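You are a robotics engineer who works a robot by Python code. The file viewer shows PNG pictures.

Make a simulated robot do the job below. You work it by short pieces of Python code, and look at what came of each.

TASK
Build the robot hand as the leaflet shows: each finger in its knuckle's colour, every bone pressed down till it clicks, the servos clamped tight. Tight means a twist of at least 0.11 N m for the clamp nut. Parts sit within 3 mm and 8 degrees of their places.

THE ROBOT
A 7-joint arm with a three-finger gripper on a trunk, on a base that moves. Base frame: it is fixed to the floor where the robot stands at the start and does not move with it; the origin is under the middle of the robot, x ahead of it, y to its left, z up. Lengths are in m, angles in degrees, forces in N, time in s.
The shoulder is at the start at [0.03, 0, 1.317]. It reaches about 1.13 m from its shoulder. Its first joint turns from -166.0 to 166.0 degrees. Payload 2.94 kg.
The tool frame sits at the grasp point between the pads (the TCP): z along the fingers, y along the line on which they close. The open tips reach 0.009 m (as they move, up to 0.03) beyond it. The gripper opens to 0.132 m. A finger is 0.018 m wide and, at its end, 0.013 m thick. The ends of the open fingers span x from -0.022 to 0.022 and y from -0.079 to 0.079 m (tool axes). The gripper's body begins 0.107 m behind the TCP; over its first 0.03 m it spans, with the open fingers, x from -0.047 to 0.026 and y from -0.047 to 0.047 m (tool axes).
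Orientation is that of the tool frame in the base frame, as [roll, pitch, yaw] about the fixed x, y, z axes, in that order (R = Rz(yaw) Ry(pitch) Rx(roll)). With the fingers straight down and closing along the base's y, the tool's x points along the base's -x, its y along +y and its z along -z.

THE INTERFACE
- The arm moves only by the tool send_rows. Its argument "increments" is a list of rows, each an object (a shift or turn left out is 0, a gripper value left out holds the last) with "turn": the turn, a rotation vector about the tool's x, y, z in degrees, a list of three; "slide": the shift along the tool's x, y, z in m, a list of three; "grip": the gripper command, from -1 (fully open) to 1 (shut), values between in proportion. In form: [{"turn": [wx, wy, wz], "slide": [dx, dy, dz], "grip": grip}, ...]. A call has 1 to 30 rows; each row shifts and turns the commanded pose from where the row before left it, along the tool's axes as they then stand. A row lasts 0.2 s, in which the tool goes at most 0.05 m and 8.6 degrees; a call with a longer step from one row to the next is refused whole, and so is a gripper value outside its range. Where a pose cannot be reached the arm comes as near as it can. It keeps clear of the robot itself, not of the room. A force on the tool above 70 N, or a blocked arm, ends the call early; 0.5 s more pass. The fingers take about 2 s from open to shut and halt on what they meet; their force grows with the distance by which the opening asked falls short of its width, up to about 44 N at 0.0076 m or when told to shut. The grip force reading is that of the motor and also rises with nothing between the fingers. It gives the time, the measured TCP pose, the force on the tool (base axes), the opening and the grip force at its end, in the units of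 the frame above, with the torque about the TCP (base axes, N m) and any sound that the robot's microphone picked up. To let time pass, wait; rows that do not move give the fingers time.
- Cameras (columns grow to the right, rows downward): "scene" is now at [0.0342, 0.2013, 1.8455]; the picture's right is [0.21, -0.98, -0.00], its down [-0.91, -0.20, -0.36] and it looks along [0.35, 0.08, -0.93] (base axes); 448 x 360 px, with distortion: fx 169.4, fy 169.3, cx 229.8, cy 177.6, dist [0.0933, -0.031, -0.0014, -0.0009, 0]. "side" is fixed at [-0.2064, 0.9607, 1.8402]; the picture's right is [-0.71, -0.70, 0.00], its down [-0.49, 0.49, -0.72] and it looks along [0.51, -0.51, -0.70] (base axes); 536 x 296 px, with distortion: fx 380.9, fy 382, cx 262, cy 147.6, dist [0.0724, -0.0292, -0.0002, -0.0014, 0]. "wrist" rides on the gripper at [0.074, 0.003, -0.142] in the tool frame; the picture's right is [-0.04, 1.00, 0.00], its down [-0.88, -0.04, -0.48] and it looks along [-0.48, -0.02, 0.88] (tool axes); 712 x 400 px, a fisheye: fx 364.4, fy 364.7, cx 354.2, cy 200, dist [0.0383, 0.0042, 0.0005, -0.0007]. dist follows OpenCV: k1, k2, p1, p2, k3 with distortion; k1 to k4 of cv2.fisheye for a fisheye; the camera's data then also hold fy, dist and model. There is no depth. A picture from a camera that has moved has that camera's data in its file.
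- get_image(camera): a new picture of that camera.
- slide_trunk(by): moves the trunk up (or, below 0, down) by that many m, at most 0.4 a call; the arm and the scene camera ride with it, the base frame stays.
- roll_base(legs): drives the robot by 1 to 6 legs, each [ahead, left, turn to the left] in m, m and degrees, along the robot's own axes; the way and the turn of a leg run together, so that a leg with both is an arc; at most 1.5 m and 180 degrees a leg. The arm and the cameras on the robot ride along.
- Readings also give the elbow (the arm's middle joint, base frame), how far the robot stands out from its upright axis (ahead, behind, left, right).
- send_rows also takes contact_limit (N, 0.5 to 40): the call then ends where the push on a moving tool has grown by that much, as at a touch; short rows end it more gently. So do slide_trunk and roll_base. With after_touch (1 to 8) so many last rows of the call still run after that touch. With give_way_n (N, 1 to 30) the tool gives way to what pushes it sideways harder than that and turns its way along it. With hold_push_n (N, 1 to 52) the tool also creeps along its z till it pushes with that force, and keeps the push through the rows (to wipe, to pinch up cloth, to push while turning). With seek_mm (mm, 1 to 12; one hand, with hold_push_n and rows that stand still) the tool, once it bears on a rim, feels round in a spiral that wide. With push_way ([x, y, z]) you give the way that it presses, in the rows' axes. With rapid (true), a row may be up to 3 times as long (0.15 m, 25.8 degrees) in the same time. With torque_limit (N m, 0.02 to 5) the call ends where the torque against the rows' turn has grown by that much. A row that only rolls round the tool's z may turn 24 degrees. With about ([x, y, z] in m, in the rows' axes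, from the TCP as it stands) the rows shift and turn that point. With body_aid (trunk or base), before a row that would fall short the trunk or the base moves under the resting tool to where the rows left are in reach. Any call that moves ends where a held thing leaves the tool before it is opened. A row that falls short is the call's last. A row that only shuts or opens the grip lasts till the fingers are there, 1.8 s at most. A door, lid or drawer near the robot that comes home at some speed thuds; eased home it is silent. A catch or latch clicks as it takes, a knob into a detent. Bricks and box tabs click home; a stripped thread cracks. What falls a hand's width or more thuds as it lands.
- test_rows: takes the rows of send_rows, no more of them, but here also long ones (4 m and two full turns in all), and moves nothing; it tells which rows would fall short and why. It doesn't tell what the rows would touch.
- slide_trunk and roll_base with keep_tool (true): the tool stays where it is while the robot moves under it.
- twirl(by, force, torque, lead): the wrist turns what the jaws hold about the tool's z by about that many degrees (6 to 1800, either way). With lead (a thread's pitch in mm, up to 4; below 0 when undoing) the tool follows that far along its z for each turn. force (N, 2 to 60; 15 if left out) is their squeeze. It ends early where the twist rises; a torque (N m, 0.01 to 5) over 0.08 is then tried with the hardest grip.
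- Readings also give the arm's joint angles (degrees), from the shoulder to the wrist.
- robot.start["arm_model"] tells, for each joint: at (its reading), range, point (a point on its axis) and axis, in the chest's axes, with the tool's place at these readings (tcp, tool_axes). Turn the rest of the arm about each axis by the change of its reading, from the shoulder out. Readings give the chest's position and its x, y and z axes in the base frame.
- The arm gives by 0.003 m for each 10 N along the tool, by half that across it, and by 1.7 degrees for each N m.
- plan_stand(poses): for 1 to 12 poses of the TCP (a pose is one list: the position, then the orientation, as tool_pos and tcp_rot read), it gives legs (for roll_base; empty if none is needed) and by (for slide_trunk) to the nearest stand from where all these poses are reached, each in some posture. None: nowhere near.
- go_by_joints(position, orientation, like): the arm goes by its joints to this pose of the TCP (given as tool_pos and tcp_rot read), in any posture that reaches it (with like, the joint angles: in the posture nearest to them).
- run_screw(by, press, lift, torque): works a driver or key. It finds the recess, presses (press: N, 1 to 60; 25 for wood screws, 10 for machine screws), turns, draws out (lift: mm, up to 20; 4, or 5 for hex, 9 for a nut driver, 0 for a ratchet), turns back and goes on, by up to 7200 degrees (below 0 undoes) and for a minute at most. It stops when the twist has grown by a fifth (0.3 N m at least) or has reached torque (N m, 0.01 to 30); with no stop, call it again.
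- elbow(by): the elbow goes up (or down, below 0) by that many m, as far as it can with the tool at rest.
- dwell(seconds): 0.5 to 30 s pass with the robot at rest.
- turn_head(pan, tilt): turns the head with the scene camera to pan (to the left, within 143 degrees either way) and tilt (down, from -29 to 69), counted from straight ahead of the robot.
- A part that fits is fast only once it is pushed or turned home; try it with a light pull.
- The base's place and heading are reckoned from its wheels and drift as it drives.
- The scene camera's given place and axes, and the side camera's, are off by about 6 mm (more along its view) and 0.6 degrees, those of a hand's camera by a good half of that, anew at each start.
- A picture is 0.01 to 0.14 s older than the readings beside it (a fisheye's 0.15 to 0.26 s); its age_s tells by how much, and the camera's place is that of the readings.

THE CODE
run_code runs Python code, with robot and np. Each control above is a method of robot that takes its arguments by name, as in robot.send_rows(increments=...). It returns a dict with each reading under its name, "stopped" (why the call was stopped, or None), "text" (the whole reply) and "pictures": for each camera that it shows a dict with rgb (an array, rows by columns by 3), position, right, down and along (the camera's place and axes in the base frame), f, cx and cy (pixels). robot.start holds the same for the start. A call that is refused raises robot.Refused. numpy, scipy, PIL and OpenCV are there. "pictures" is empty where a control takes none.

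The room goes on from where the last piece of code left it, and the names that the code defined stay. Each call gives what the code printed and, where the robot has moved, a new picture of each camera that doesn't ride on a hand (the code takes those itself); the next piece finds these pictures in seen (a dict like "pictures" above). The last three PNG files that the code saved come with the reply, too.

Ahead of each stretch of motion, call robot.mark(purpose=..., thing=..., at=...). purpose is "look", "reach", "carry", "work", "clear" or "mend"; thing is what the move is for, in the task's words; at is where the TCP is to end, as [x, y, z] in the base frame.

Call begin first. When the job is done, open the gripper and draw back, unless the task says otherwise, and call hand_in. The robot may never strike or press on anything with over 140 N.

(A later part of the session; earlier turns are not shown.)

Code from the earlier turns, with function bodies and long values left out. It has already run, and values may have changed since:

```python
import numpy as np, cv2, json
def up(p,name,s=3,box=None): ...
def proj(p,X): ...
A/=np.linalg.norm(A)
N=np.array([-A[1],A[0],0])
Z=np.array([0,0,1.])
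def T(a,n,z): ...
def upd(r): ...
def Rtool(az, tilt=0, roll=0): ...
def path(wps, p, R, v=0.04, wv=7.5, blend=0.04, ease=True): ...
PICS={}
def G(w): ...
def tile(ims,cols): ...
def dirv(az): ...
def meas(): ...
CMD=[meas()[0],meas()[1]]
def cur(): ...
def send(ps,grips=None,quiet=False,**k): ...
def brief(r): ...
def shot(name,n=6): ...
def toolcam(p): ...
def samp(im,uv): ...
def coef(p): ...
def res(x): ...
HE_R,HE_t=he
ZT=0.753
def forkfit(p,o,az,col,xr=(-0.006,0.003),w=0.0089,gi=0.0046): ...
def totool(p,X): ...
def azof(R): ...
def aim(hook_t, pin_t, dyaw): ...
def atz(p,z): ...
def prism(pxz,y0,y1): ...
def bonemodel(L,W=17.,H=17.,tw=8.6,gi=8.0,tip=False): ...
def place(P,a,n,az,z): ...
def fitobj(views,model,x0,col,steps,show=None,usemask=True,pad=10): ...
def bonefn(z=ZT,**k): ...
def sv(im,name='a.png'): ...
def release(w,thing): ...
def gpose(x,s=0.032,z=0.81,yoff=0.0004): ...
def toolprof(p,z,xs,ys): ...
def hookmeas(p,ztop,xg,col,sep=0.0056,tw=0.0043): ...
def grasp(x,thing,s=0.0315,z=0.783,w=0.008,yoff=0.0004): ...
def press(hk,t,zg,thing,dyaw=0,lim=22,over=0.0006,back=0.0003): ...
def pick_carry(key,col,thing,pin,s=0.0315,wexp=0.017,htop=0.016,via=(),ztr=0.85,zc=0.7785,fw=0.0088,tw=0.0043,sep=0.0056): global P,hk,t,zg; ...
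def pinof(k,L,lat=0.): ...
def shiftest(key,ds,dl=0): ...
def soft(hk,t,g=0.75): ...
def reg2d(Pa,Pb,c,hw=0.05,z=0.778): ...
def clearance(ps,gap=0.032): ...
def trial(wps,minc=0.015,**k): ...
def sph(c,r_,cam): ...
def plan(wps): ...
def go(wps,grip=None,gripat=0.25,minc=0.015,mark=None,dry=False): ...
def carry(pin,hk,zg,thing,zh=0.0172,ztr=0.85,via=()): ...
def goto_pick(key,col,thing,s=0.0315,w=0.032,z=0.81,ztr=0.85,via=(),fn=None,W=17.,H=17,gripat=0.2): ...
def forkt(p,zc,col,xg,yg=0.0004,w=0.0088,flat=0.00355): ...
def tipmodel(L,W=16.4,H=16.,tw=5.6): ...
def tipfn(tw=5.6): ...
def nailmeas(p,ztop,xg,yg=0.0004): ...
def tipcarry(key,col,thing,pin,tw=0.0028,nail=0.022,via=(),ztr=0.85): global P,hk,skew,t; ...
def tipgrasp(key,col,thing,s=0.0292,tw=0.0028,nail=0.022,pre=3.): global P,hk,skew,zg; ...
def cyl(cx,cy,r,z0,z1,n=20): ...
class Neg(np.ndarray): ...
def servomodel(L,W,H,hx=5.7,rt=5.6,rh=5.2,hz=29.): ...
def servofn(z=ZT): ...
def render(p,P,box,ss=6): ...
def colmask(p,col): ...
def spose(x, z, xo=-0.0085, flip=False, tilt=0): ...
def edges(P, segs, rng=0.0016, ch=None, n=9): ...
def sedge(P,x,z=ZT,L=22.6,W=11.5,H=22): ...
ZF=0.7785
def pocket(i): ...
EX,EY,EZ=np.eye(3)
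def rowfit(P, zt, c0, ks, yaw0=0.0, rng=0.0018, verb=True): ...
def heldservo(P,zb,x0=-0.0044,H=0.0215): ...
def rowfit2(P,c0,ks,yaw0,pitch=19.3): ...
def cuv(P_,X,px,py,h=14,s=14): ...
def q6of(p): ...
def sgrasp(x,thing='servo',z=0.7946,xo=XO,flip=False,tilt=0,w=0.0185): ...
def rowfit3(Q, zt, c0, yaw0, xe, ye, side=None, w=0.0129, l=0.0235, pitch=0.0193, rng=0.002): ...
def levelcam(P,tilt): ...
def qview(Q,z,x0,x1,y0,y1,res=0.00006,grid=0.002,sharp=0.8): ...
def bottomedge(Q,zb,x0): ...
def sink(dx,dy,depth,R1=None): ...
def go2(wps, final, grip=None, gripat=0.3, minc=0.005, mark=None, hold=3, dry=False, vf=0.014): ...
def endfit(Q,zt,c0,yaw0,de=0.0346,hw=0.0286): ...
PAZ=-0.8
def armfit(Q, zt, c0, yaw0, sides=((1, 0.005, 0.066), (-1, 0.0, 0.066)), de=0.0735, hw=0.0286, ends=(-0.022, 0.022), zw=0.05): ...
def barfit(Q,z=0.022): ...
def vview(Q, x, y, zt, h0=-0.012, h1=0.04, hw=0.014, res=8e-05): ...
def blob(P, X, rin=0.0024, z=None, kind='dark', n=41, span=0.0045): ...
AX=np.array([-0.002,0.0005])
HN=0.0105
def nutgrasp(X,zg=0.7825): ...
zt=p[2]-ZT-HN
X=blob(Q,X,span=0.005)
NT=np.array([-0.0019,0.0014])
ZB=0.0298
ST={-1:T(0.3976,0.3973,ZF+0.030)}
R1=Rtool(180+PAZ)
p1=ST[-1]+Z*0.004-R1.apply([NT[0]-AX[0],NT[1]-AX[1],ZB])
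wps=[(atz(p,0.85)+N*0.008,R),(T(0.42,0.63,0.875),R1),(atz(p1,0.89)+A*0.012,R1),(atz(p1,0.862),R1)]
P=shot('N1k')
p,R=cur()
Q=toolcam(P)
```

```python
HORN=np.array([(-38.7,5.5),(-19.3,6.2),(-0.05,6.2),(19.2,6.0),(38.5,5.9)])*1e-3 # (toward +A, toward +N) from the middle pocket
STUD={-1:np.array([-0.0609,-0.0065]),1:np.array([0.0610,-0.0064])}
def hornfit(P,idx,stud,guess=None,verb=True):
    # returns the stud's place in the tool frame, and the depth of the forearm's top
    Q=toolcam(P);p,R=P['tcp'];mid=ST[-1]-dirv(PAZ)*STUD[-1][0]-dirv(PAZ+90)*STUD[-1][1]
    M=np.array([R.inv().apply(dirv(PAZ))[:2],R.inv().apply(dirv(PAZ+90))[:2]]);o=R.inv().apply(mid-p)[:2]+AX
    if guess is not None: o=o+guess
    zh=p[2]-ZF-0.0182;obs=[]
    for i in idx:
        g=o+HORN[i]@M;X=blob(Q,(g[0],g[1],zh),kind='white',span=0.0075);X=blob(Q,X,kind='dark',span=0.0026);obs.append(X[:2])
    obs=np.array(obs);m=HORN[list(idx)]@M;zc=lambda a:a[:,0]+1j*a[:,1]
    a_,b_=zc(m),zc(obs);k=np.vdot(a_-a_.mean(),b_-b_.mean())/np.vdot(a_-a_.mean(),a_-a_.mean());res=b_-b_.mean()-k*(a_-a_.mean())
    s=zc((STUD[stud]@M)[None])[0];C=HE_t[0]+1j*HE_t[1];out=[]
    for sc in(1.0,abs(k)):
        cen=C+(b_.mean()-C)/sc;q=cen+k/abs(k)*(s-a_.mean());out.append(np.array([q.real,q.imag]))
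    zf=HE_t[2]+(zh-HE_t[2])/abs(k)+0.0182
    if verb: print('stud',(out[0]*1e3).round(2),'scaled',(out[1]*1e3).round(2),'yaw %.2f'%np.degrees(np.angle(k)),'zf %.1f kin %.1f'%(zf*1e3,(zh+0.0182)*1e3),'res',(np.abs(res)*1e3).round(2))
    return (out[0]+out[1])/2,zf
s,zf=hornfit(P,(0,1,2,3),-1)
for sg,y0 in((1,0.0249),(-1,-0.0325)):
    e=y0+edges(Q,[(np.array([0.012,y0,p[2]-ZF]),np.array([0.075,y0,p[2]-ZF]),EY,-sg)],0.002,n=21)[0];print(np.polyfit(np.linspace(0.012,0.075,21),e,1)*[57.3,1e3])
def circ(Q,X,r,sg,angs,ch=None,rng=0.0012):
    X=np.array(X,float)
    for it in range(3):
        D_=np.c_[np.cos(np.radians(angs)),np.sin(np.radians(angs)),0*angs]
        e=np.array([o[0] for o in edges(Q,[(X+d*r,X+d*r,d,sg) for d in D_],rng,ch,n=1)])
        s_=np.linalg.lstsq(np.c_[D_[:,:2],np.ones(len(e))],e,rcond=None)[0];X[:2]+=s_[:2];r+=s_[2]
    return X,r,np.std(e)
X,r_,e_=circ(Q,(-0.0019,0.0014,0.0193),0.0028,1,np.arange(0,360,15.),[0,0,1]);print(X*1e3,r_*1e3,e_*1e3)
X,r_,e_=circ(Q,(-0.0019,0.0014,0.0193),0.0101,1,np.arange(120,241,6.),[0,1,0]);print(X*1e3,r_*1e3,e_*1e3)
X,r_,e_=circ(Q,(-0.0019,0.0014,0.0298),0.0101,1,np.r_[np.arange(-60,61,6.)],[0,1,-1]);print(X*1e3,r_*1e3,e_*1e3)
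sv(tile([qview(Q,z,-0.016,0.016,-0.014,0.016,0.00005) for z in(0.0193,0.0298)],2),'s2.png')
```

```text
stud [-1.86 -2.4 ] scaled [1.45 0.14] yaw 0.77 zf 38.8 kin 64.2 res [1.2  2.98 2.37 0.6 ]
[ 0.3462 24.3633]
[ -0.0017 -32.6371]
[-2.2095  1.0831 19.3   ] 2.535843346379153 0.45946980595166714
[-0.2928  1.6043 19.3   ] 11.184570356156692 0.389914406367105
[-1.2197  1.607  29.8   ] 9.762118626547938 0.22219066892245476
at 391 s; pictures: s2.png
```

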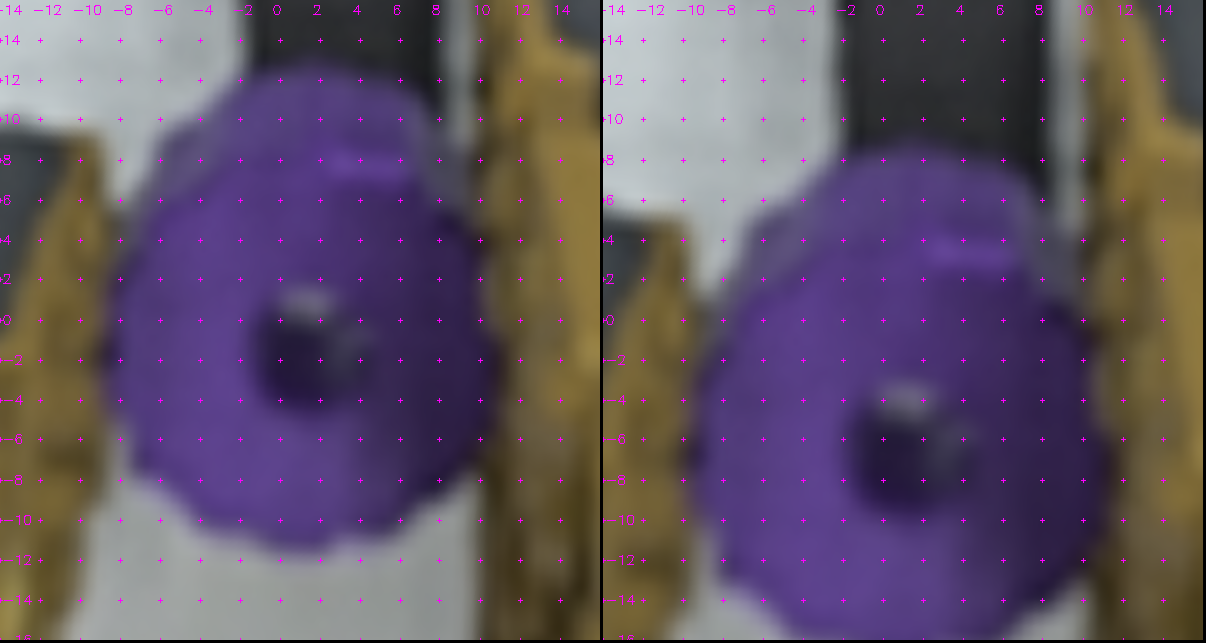

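```python
def hornfind(Q,g,zh,rng=0.0035):
    st=0.0001;n=int((rng+0.0065)/st);t=np.arange(-n,n+1)*st;gx,gy=np.meshgrid(g[0]+t,g[1]+t,indexing='ij')
    v=samp(coef(Q),proj(Q,np.stack([gx,gy,0*gx+zh],-1).reshape(-1,3)).reshape(len(t),len(t),2))[...,:2].mean(-1).astype(np.float32)
    def tm(R_,f):
        m=int(R_/st);u=np.arange(-m,m+1)*st;r=np.hypot(*np.meshgrid(u,u));k=f(r).astype(np.float32);return cv2.filter2D(v,-1,k)
    def f1(r): a=(r>0.003)&(r<0.0046);b=(r>0.0053)&(r<0.006);return a/a.sum()-b/b.sum()
    def f2(r): a=np.exp(-((r-0.0008)/0.0007)**2);b=(r>0.0022)&(r<0.0032);return b/b.sum()-a/a.sum()
    ok=np.hypot(gx-g[0],gy-g[1])<rng;i=np.unravel_index(np.where(ok,tm(0.0062,f1),-1e9).argmax(),v.shape);c=np.array([gx[i],gy[i]])
    ok=np.hypot(gx-c[0],gy-c[1])<0.0012;i=np.unravel_index(np.where(ok,tm(0.0034,f2),-1e9).argmax(),v.shape)
    return np.array([gx[i],gy[i]]),c
Qb=toolcam(PICS['Br2']);Hb=[hornfind(Qb,g,0.0461-0.0182,0.0008) for g in np.array([(35.6,13.0),(16.25,13.75),(-3.0,13.8),(-22.3,13.7),(-41.6,13.7)])*1e-3];print((np.array(Hb).reshape(5,4)*1e3).round(2))
def hornfit(P,idx,stud,guess=None,verb=True,rng=0.0035):
    Q=toolcam(P);p,R=P['tcp'];mid=ST[-1]-dirv(PAZ)*STUD[-1][0]-dirv(PAZ+90)*STUD[-1][1]
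    M=np.array([R.inv().apply(dirv(PAZ))[:2],R.inv().apply(dirv(PAZ+90))[:2]]);o=R.inv().apply(mid-p)[:2]+AX
    if guess is not None: o=o+guess
    zh=p[2]-ZF-0.0182;obs=np.array([hornfind(Q,o+HORN[i]@M,zh,rng)[0] for i in idx])
    m=HORN[list(idx)]@M;zc=lambda a:a[:,0]+1j*a[:,1]
    a_,b_=zc(m),zc(obs);k=np.vdot(a_-a_.mean(),b_-b_.mean())/np.vdot(a_-a_.mean(),a_-a_.mean());res=b_-b_.mean()-k*(a_-a_.mean())
    s=zc((STUD[stud]@M)[None])[0];C=HE_t[0]+1j*HE_t[1];out=[]
    for sc in(1.0,abs(k)):
        cen=C+(b_.mean()-C)/sc;q=cen+k/abs(k)*(s-a_.mean());out.append(np.array([q.real,q.imag]))
    zf=HE_t[2]+(zh-HE_t[2])/abs(k)+0.0182
    if verb: print('stud',(out[0]*1e3).round(2),'scaled',(out[1]*1e3).round(2),'yaw %.2f'%np.degrees(np.angle(k)),'zf %.1f kin %.1f'%(zf*1e3,(zh+0.0182)*1e3),'res',(np.abs(res)*1e3).round(2),(obs*1e3).round(1).tolist())
    return (out[0]+out[1])/2,zf
s,zf=hornfit(P,(0,1,2,3),-1)
```

```text
[[ 35.6   13.    35.9   13.  ]
 [ 16.55  13.25  16.65  13.35]
 [ -2.6   13.6   -2.7   13.2 ]
 [-22.3   13.3  -22.2   13.  ]
 [-41.6   13.6  -41.    13.2 ]]
stud [-2.56  2.36] scaled [-2.55  2.37] yaw 0.15 zf 64.1 kin 64.2 res [0.04 0.09 0.1  0.05] [[19.7, -9.6], [39.0, -10.3], [58.4, -10.0], [77.6, -9.9]]
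at 391 s; pictures: none, as the robot has not moved
```

```python
NT=np.array([-0.0017,0.00145])
p,R=cur();d=s-NT;p1=p+R.apply([0.75*d[0],0.75*d[1],0.0028])
robot.mark(purpose='carry',thing='clamp nut',at=(p1-Z*0.004).tolist())
send([(p1,R)]*4)
P=shot('N1k2');s,zf=hornfit(P,(0,1,2,3),-1)
```

```text
t 392.2 anz [0.3979 0.3973 0.8406] cmd [0.3971 0.3973 0.84  ] rot [-179.9, 0.1, -37.7] F [ 0.4 -0.5  0.3] Tq [ 0.02 -0.01  0.04] gap 0.0192 gf 24.9 q [35.5, -0.2, 42.5, 110.1, 0.6, 27.5, -120.4]
  >> mean force: [-0.12, -0.11, -0.02]
stud [-2.01  1.09] scaled [-1.83  1.21] yaw -0.03 zf 60.2 kin 61.5 res [0.06 0.15 0.19 0.09] [[20.0, -10.8], [39.6, -11.7], [58.7, -11.5], [78.4, -11.4]]
at 392 s; pictures: scene, side
```

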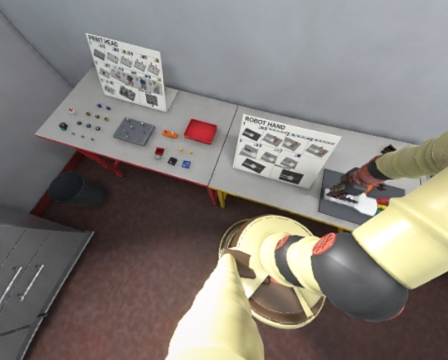

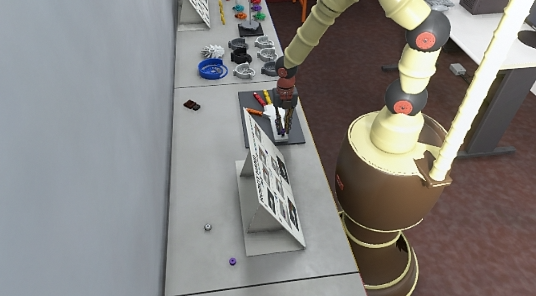

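```python
p,R=cur();p1=p+R.apply([-0.0001,-0.00015,0])
ps=[(p1-Z*d,R) for d in (0.001,0.002,0.003,0.004,0.005,0.006,0.0075,0.009,0.0105,0.012,0.0135)]
r=send(ps,contact_limit=3.5)
P=shot('N1q');s,zf=hornfit(P,(0,1,2,3),-1);Q=toolcam(P)
sv(tile([qview(Q,z,-0.016,0.016,-0.014,0.016,0.00005) for z in(0.0193,0.0298)],2),'s2.png')
```

```text
t 393.6 anz [0.3981 0.3986 0.8383] cmd [0.397  0.3975 0.8383] rot [-179.9, 0.1, -37.7] F [0.5 0.5 0.3] Tq [ 0.   -0.02  0.01] gap 0.0192 gf 24.7 q [35.5, -0.1, 42.5, 110.0, 0.6, 27.4, -120.3]
  >> stopped in row 5: the force on the tool changed by as much as was asked; the commanded pose now lies on the row's line, as far along as the tool got
stud [-1.9   1.38] scaled [-1.92  1.37] yaw 0.15 zf 60.0 kin 59.8 res [0.05 0.11 0.15 0.08] [[20.4, -10.5], [39.8, -11.3], [58.8, -11.0], [78.3, -10.8]]
at 394 s; pictures: scene, side, s2.png
```

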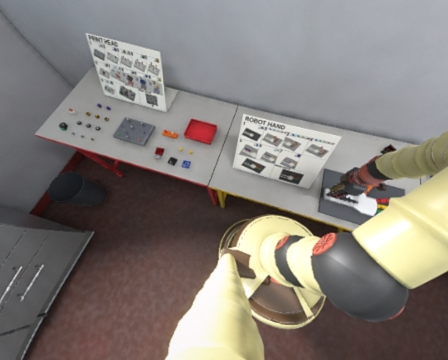

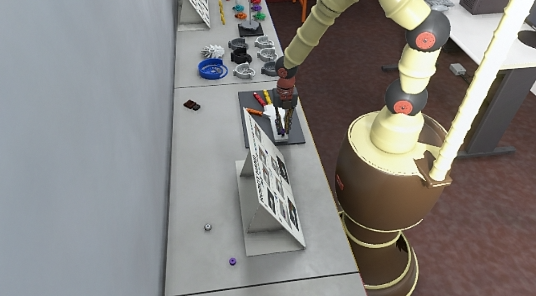

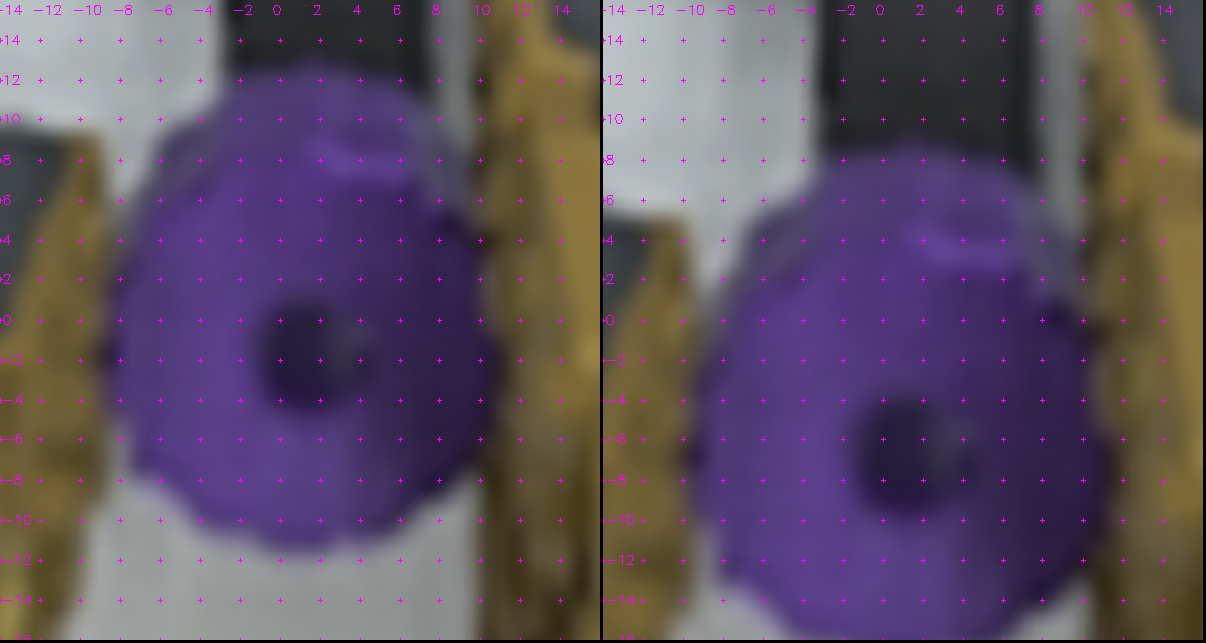

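```python
def nutturn(deg,push=4,tl=0.1,step=15,hold0=3,off=(0.0002,0.0009),hold1=2):
    p,R=cur();n=int(np.ceil(abs(deg)/step))
    rows=[{} for _ in range(hold0)]+[{'turn':[0,0,deg/n]} for _ in range(n)]+[{} for _ in range(hold1)]
    k=dict(hold_push_n=push,about=[off[0],off[1],0.03])
    if tl: k['torque_limit']=tl
    r=upd(robot.send_rows(increments=rows,**k));pm,Rm=meas();CMD[0],CMD[1]=pm,Rtool(azof(Rm));brief(r);return r
p,R=cur();robot.mark(purpose='work',thing='clamp nut',at=(p-Z*0.002).tolist())
try: r=nutturn(270)
except robot.Refused as e:
    print('refused',e);r=nutturn(212,step=8.5)
P=shot('N1t');up(P,'s1.png',2.5);print(azof(cur()[1]))
```

```text
t 398.4 anz [0.3982 0.397  0.8319] cmd [0.3982 0.397  0.8319] rot [179.9, -0.1, 52.0] F [2.4 0.  3.6] Tq [ 0.03 -0.04  0.03] gap 0.0192 gf 24.4 q [35.3, 0.6, 42.7, 110.1, 0.1, 26.3, 150.4]
  >> mean force: [1.43, -1.05, 3.13]
-90.92387968314382
at 398 s; pictures: scene, side, s1.png
```

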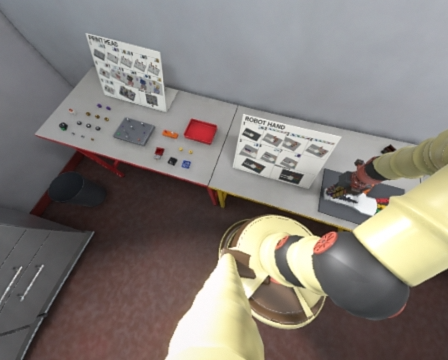

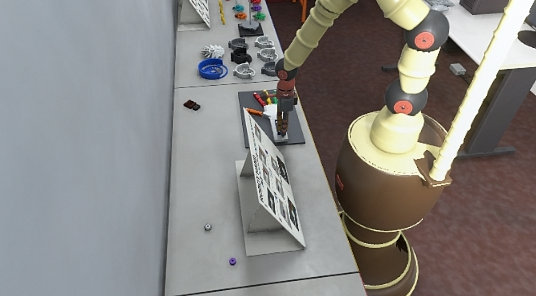

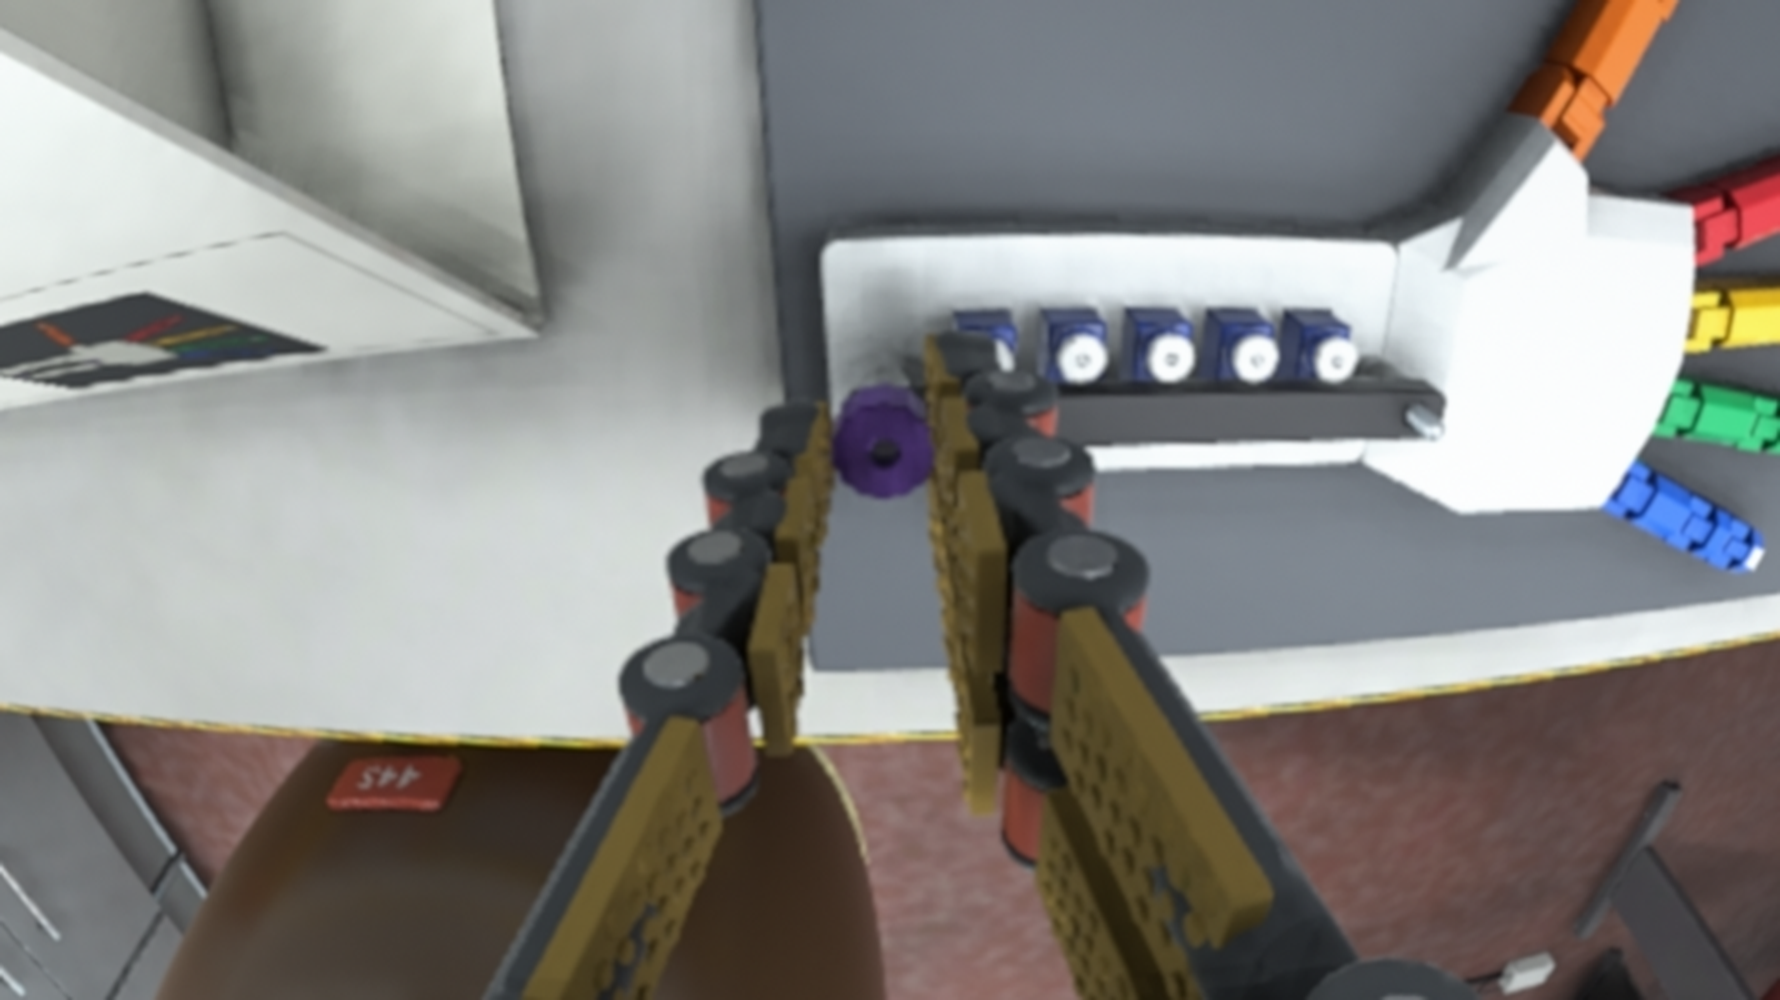

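```python
s,zf=hornfit(P,(1,2,3,4),-1);Q=toolcam(P);print(r['text'])
sv(qview(Q,zf-0.0182,-0.025,0.035,-0.02,0.14,0.0001,0.005),'s1.png')
sv(tile([qview(Q,z,-0.016,0.022,-0.014,0.016,0.00005) for z in(0.0193,0.0298)],2),'s2.png')
```

```text
stud [-1.99  1.07] scaled [-1.85  0.92] yaw 0.80 zf 53.0 kin 53.4 res [0.07 0.09 0.02 0.04] [[10.2, 42.8], [10.0, 62.0], [9.6, 81.3], [9.2, 100.7]]
clock: 398.4
tool_pos: [0.557, 0.0767, 0.8319]
tcp_rot: [179.9, -0.1, 52.0]
contact_force: [1.9, -1.4, 3.6]
mean force: [1.43, -1.05, 3.13]
torque: [0.0, -0.05, 0.03]
finger_gap: 0.0192
grasp_force: 24.4
joint angles: [35.3, 0.6, 42.7, 110.1, 0.1, 26.3, 150.4]
elbow: [0.3465, -0.0124, 1.4535]
joints allow a turn about the tool's z of: [20.0, -320.0]
trunk travel left (down, up): [-0.159, 0.381]
robot x, y, heading: [0.1655, -0.1073, 57.9]
stands out: [0.462, 0.299, 0.285, 0.3]
chest position: [0.164, -0.1046, 1.0941]
chest axes: [[0.5318, 0.8468, -0.0027], [-0.8468, 0.5319, 0.001], [0.0023, 0.0018, 1.0]]
head pan, tilt: [12.3, 68.8]
at 398 s; pictures: s1.png, s2.png
```

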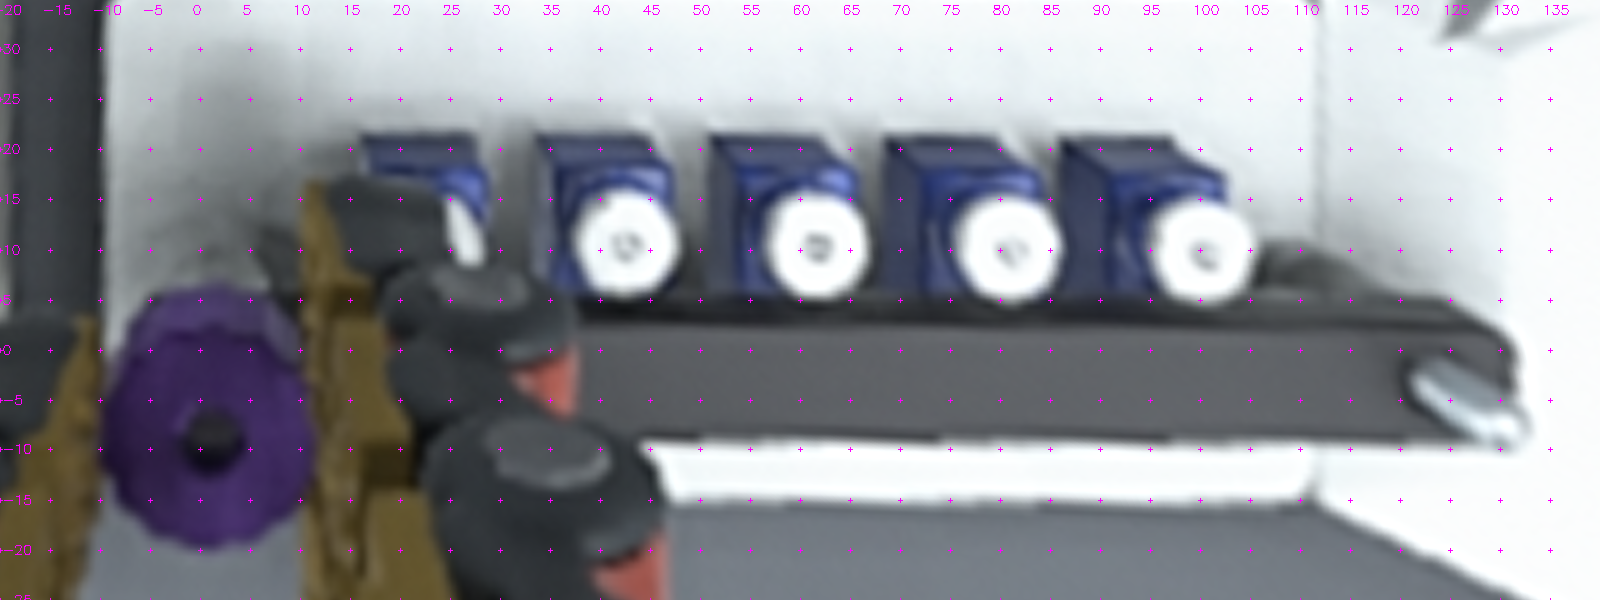

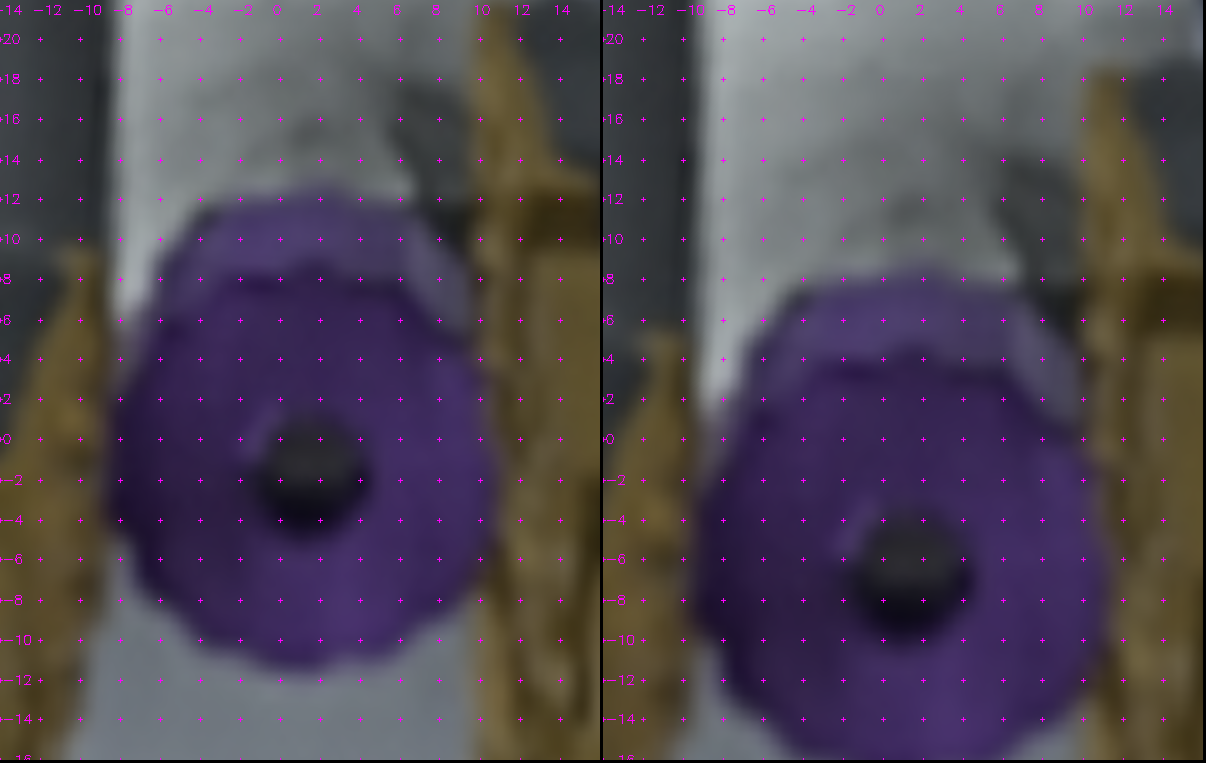

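```python
p,R=cur();robot.mark(purpose='work',thing='clamp nut',at=(p-Z*0.004).tolist())
r=upd(robot.twirl(by=1080,force=20,torque=0.16,lead=1.0));pm,Rm=meas();CMD[0],CMD[1]=pm,Rtool(azof(Rm));brief(r);print(azof(Rm))
P=shot('N1u');up(P,'s1.png',2.5)
```

```text
t 462.8 anz [0.3978 0.3981 0.8294] cmd [0.3978 0.3981 0.8294] rot [179.9, -0.7, 51.8] F [-0.3  0.4  0.1] Tq [-0.02 -0.01  0.02] gap 0.0292 gf 0.0 q [35.5, 2.0, 40.6, 111.9, 0.7, 24.7, 150.0]
  >> mean force: [-0.31, 0.56, -0.75]
  >> fingers rolled: 1080.0
  >> strokes: 7
-91.12387968314383
at 463 s; pictures: scene, side, s1.png
```

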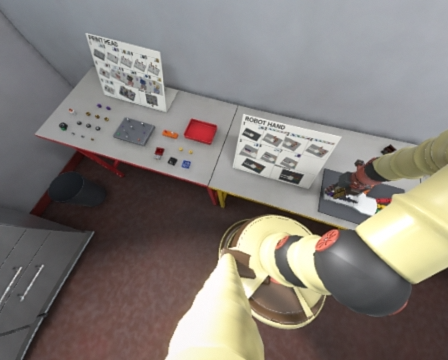

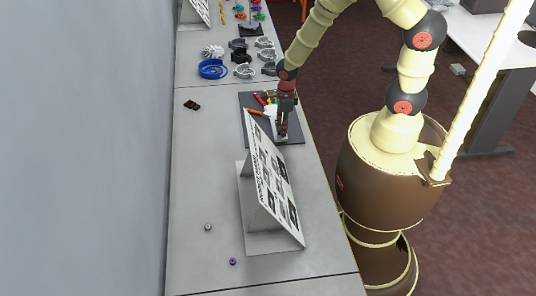

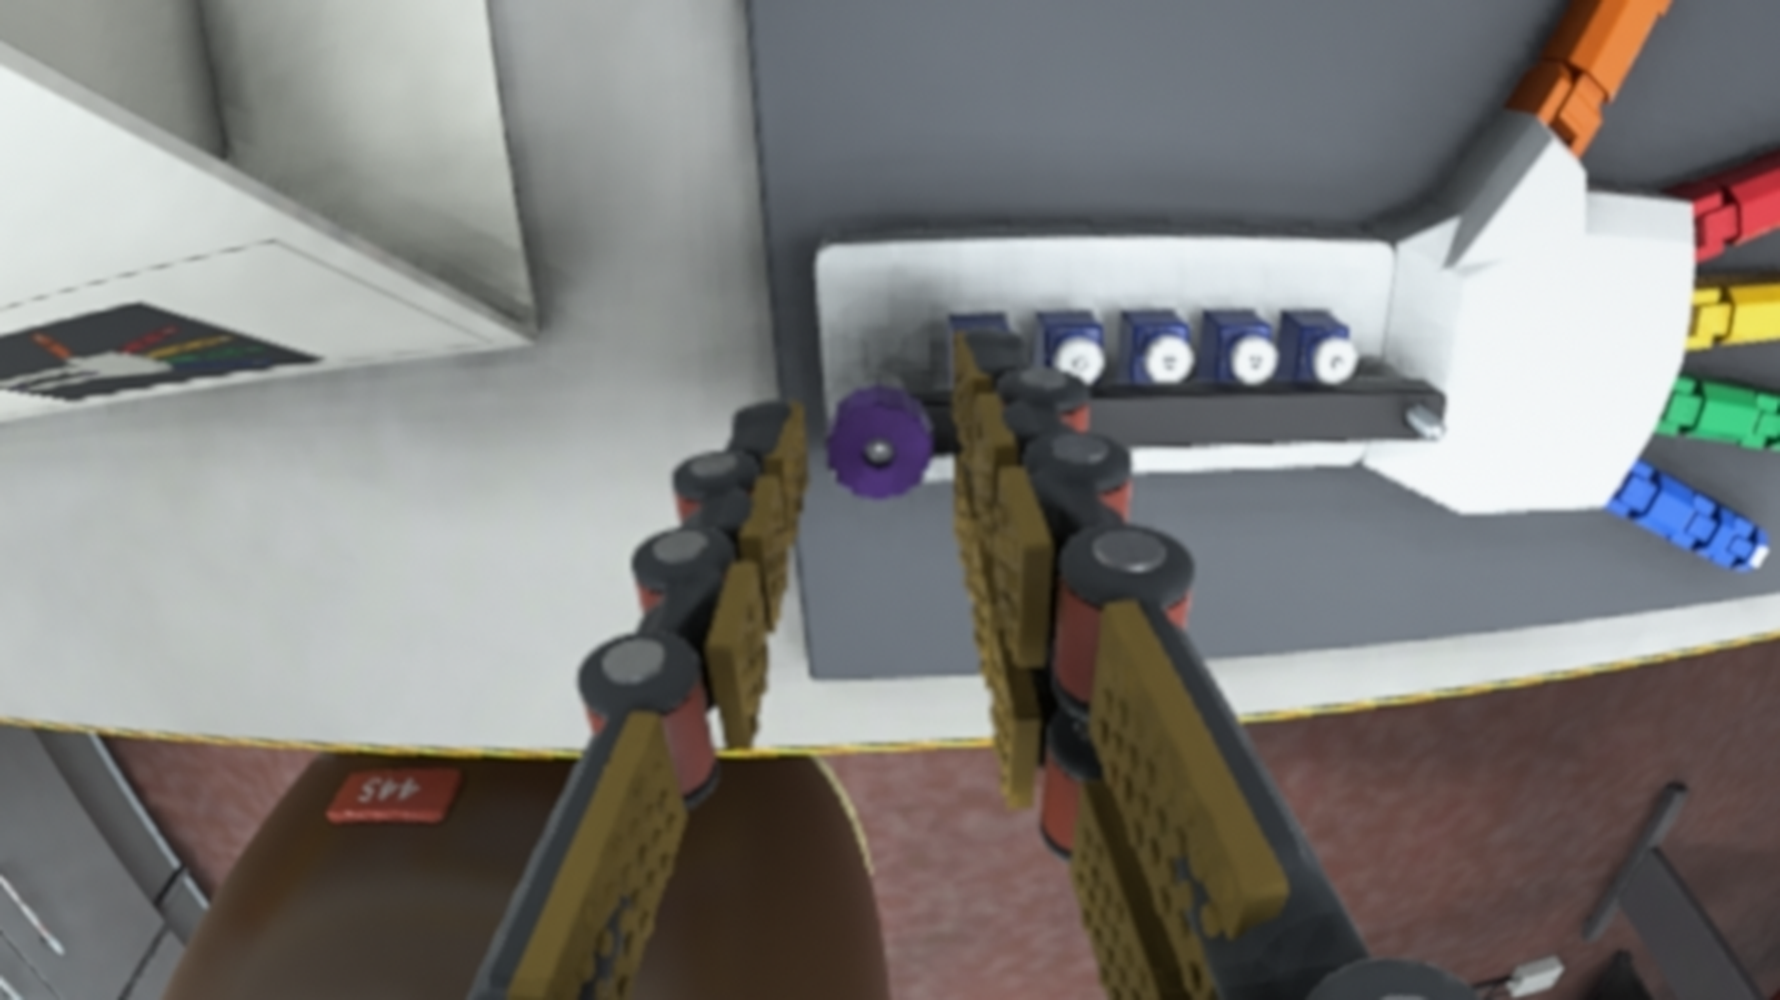

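```python
s,zf=hornfit(P,(2,3,4),-1);Q=toolcam(P);print(r['text'])
sv(tile([qview(Q,z,-0.016,0.022,-0.014,0.026,0.00005) for z in(0.0193,0.0298)],2),'s2.png')
for nm in('N1t','N1u'):
    Q_=toolcam(PICS[nm]);print(nm,[ (np.round(q*1e3,2)) for q in circ(Q_,(-0.0017,0.001,0.0193),0.0101,1,np.arange(130,231,4.),[0,1,0])])
```

```text
stud [-2.89 -0.13] scaled [-3.22  0.27] yaw -0.15 zf 51.8 kin 50.9 res [0.04 0.07 0.04] [[10.3, 60.7], [10.2, 79.9], [10.3, 99.0]]
clock: 462.8
tool_pos: [0.5574, 0.0778, 0.8294]
tcp_rot: [179.9, -0.7, 51.8]
contact_force: [0.0, 0.5, 0.1]
mean force: [-0.31, 0.56, -0.75]
torque: [-0.02, 0.0, 0.02]
finger_gap: 0.0292
grasp_force: 0.0
joint angles: [35.5, 2.0, 40.6, 111.9, 0.7, 24.7, 150.0]
elbow: [0.3524, -0.009, 1.4566]
trunk travel left (down, up): [-0.159, 0.381]
robot x, y, heading: [0.1655, -0.1073, 57.9]
stands out: [0.46, 0.299, 0.285, 0.3]
chest position: [0.164, -0.1043, 1.0941]
chest axes: [[0.5318, 0.8469, -0.003], [-0.8469, 0.5318, 0.0008], [0.0023, 0.0021, 1.0]]
head pan, tilt: [12.3, 68.8]
fingers rolled: 1080.0
strokes: 7
N1t [array([-1.51,  1.35, 19.3 ]), np.float64(10.05), np.float64(0.14)]
N1u [array([-1.64,  0.42, 19.3 ]), np.float64(9.97), np.float64(0.16)]
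at 463 s; pictures: s2.png
```

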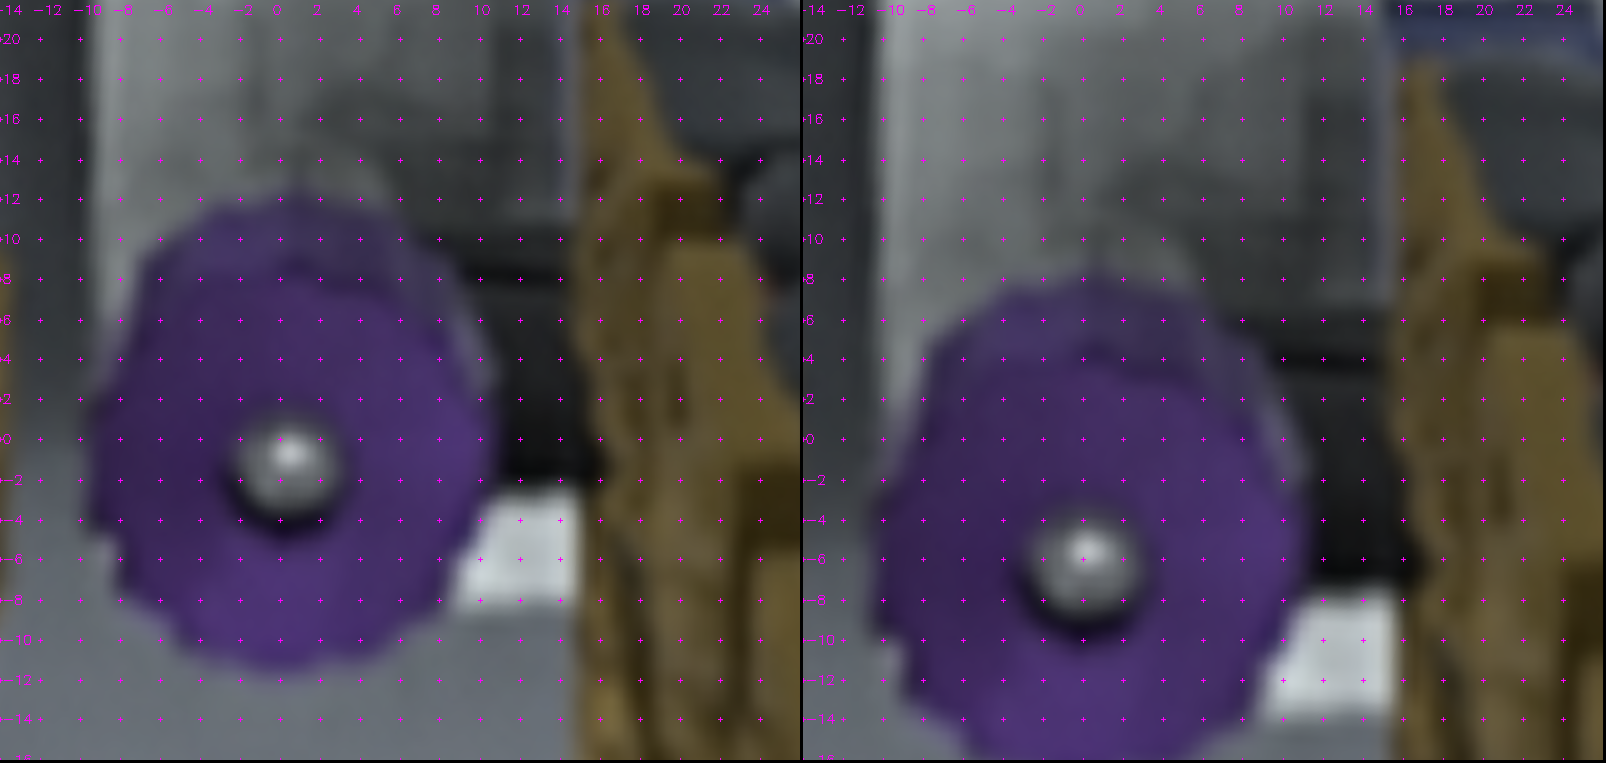

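```python
p,R=cur();robot.mark(purpose='work',thing='clamp nut',at=(p-Z*0.002).tolist())
r=upd(robot.twirl(by=1260,force=20,torque=0.16,lead=0.8));pm,Rm=meas();CMD[0],CMD[1]=pm,Rtool(azof(Rm));brief(r);print(azof(Rm))
P=shot('N1v');up(P,'s1.png',2.5)
```

```text
t 484.6 anz [0.3969 0.3975 0.8291] cmd [0.3969 0.3975 0.8291] rot [179.9, 0.1, 138.9] F [ 0.1 -0.   0.1] Tq [-0.04  0.01 -0.03] gap 0.0291 gf 0.0 q [35.3, 2.0, 41.2, 111.3, 0.1, 25.2, 63.5]
  >> mean force: [-0.03, -0.13, -0.49]
  >> fingers rolled: 141.0
  >> strokes: 3
  >> stopped: the twist at the wrist rose to the torque asked for
-4.023879683143801
at 485 s; pictures: scene, side, s1.png
```

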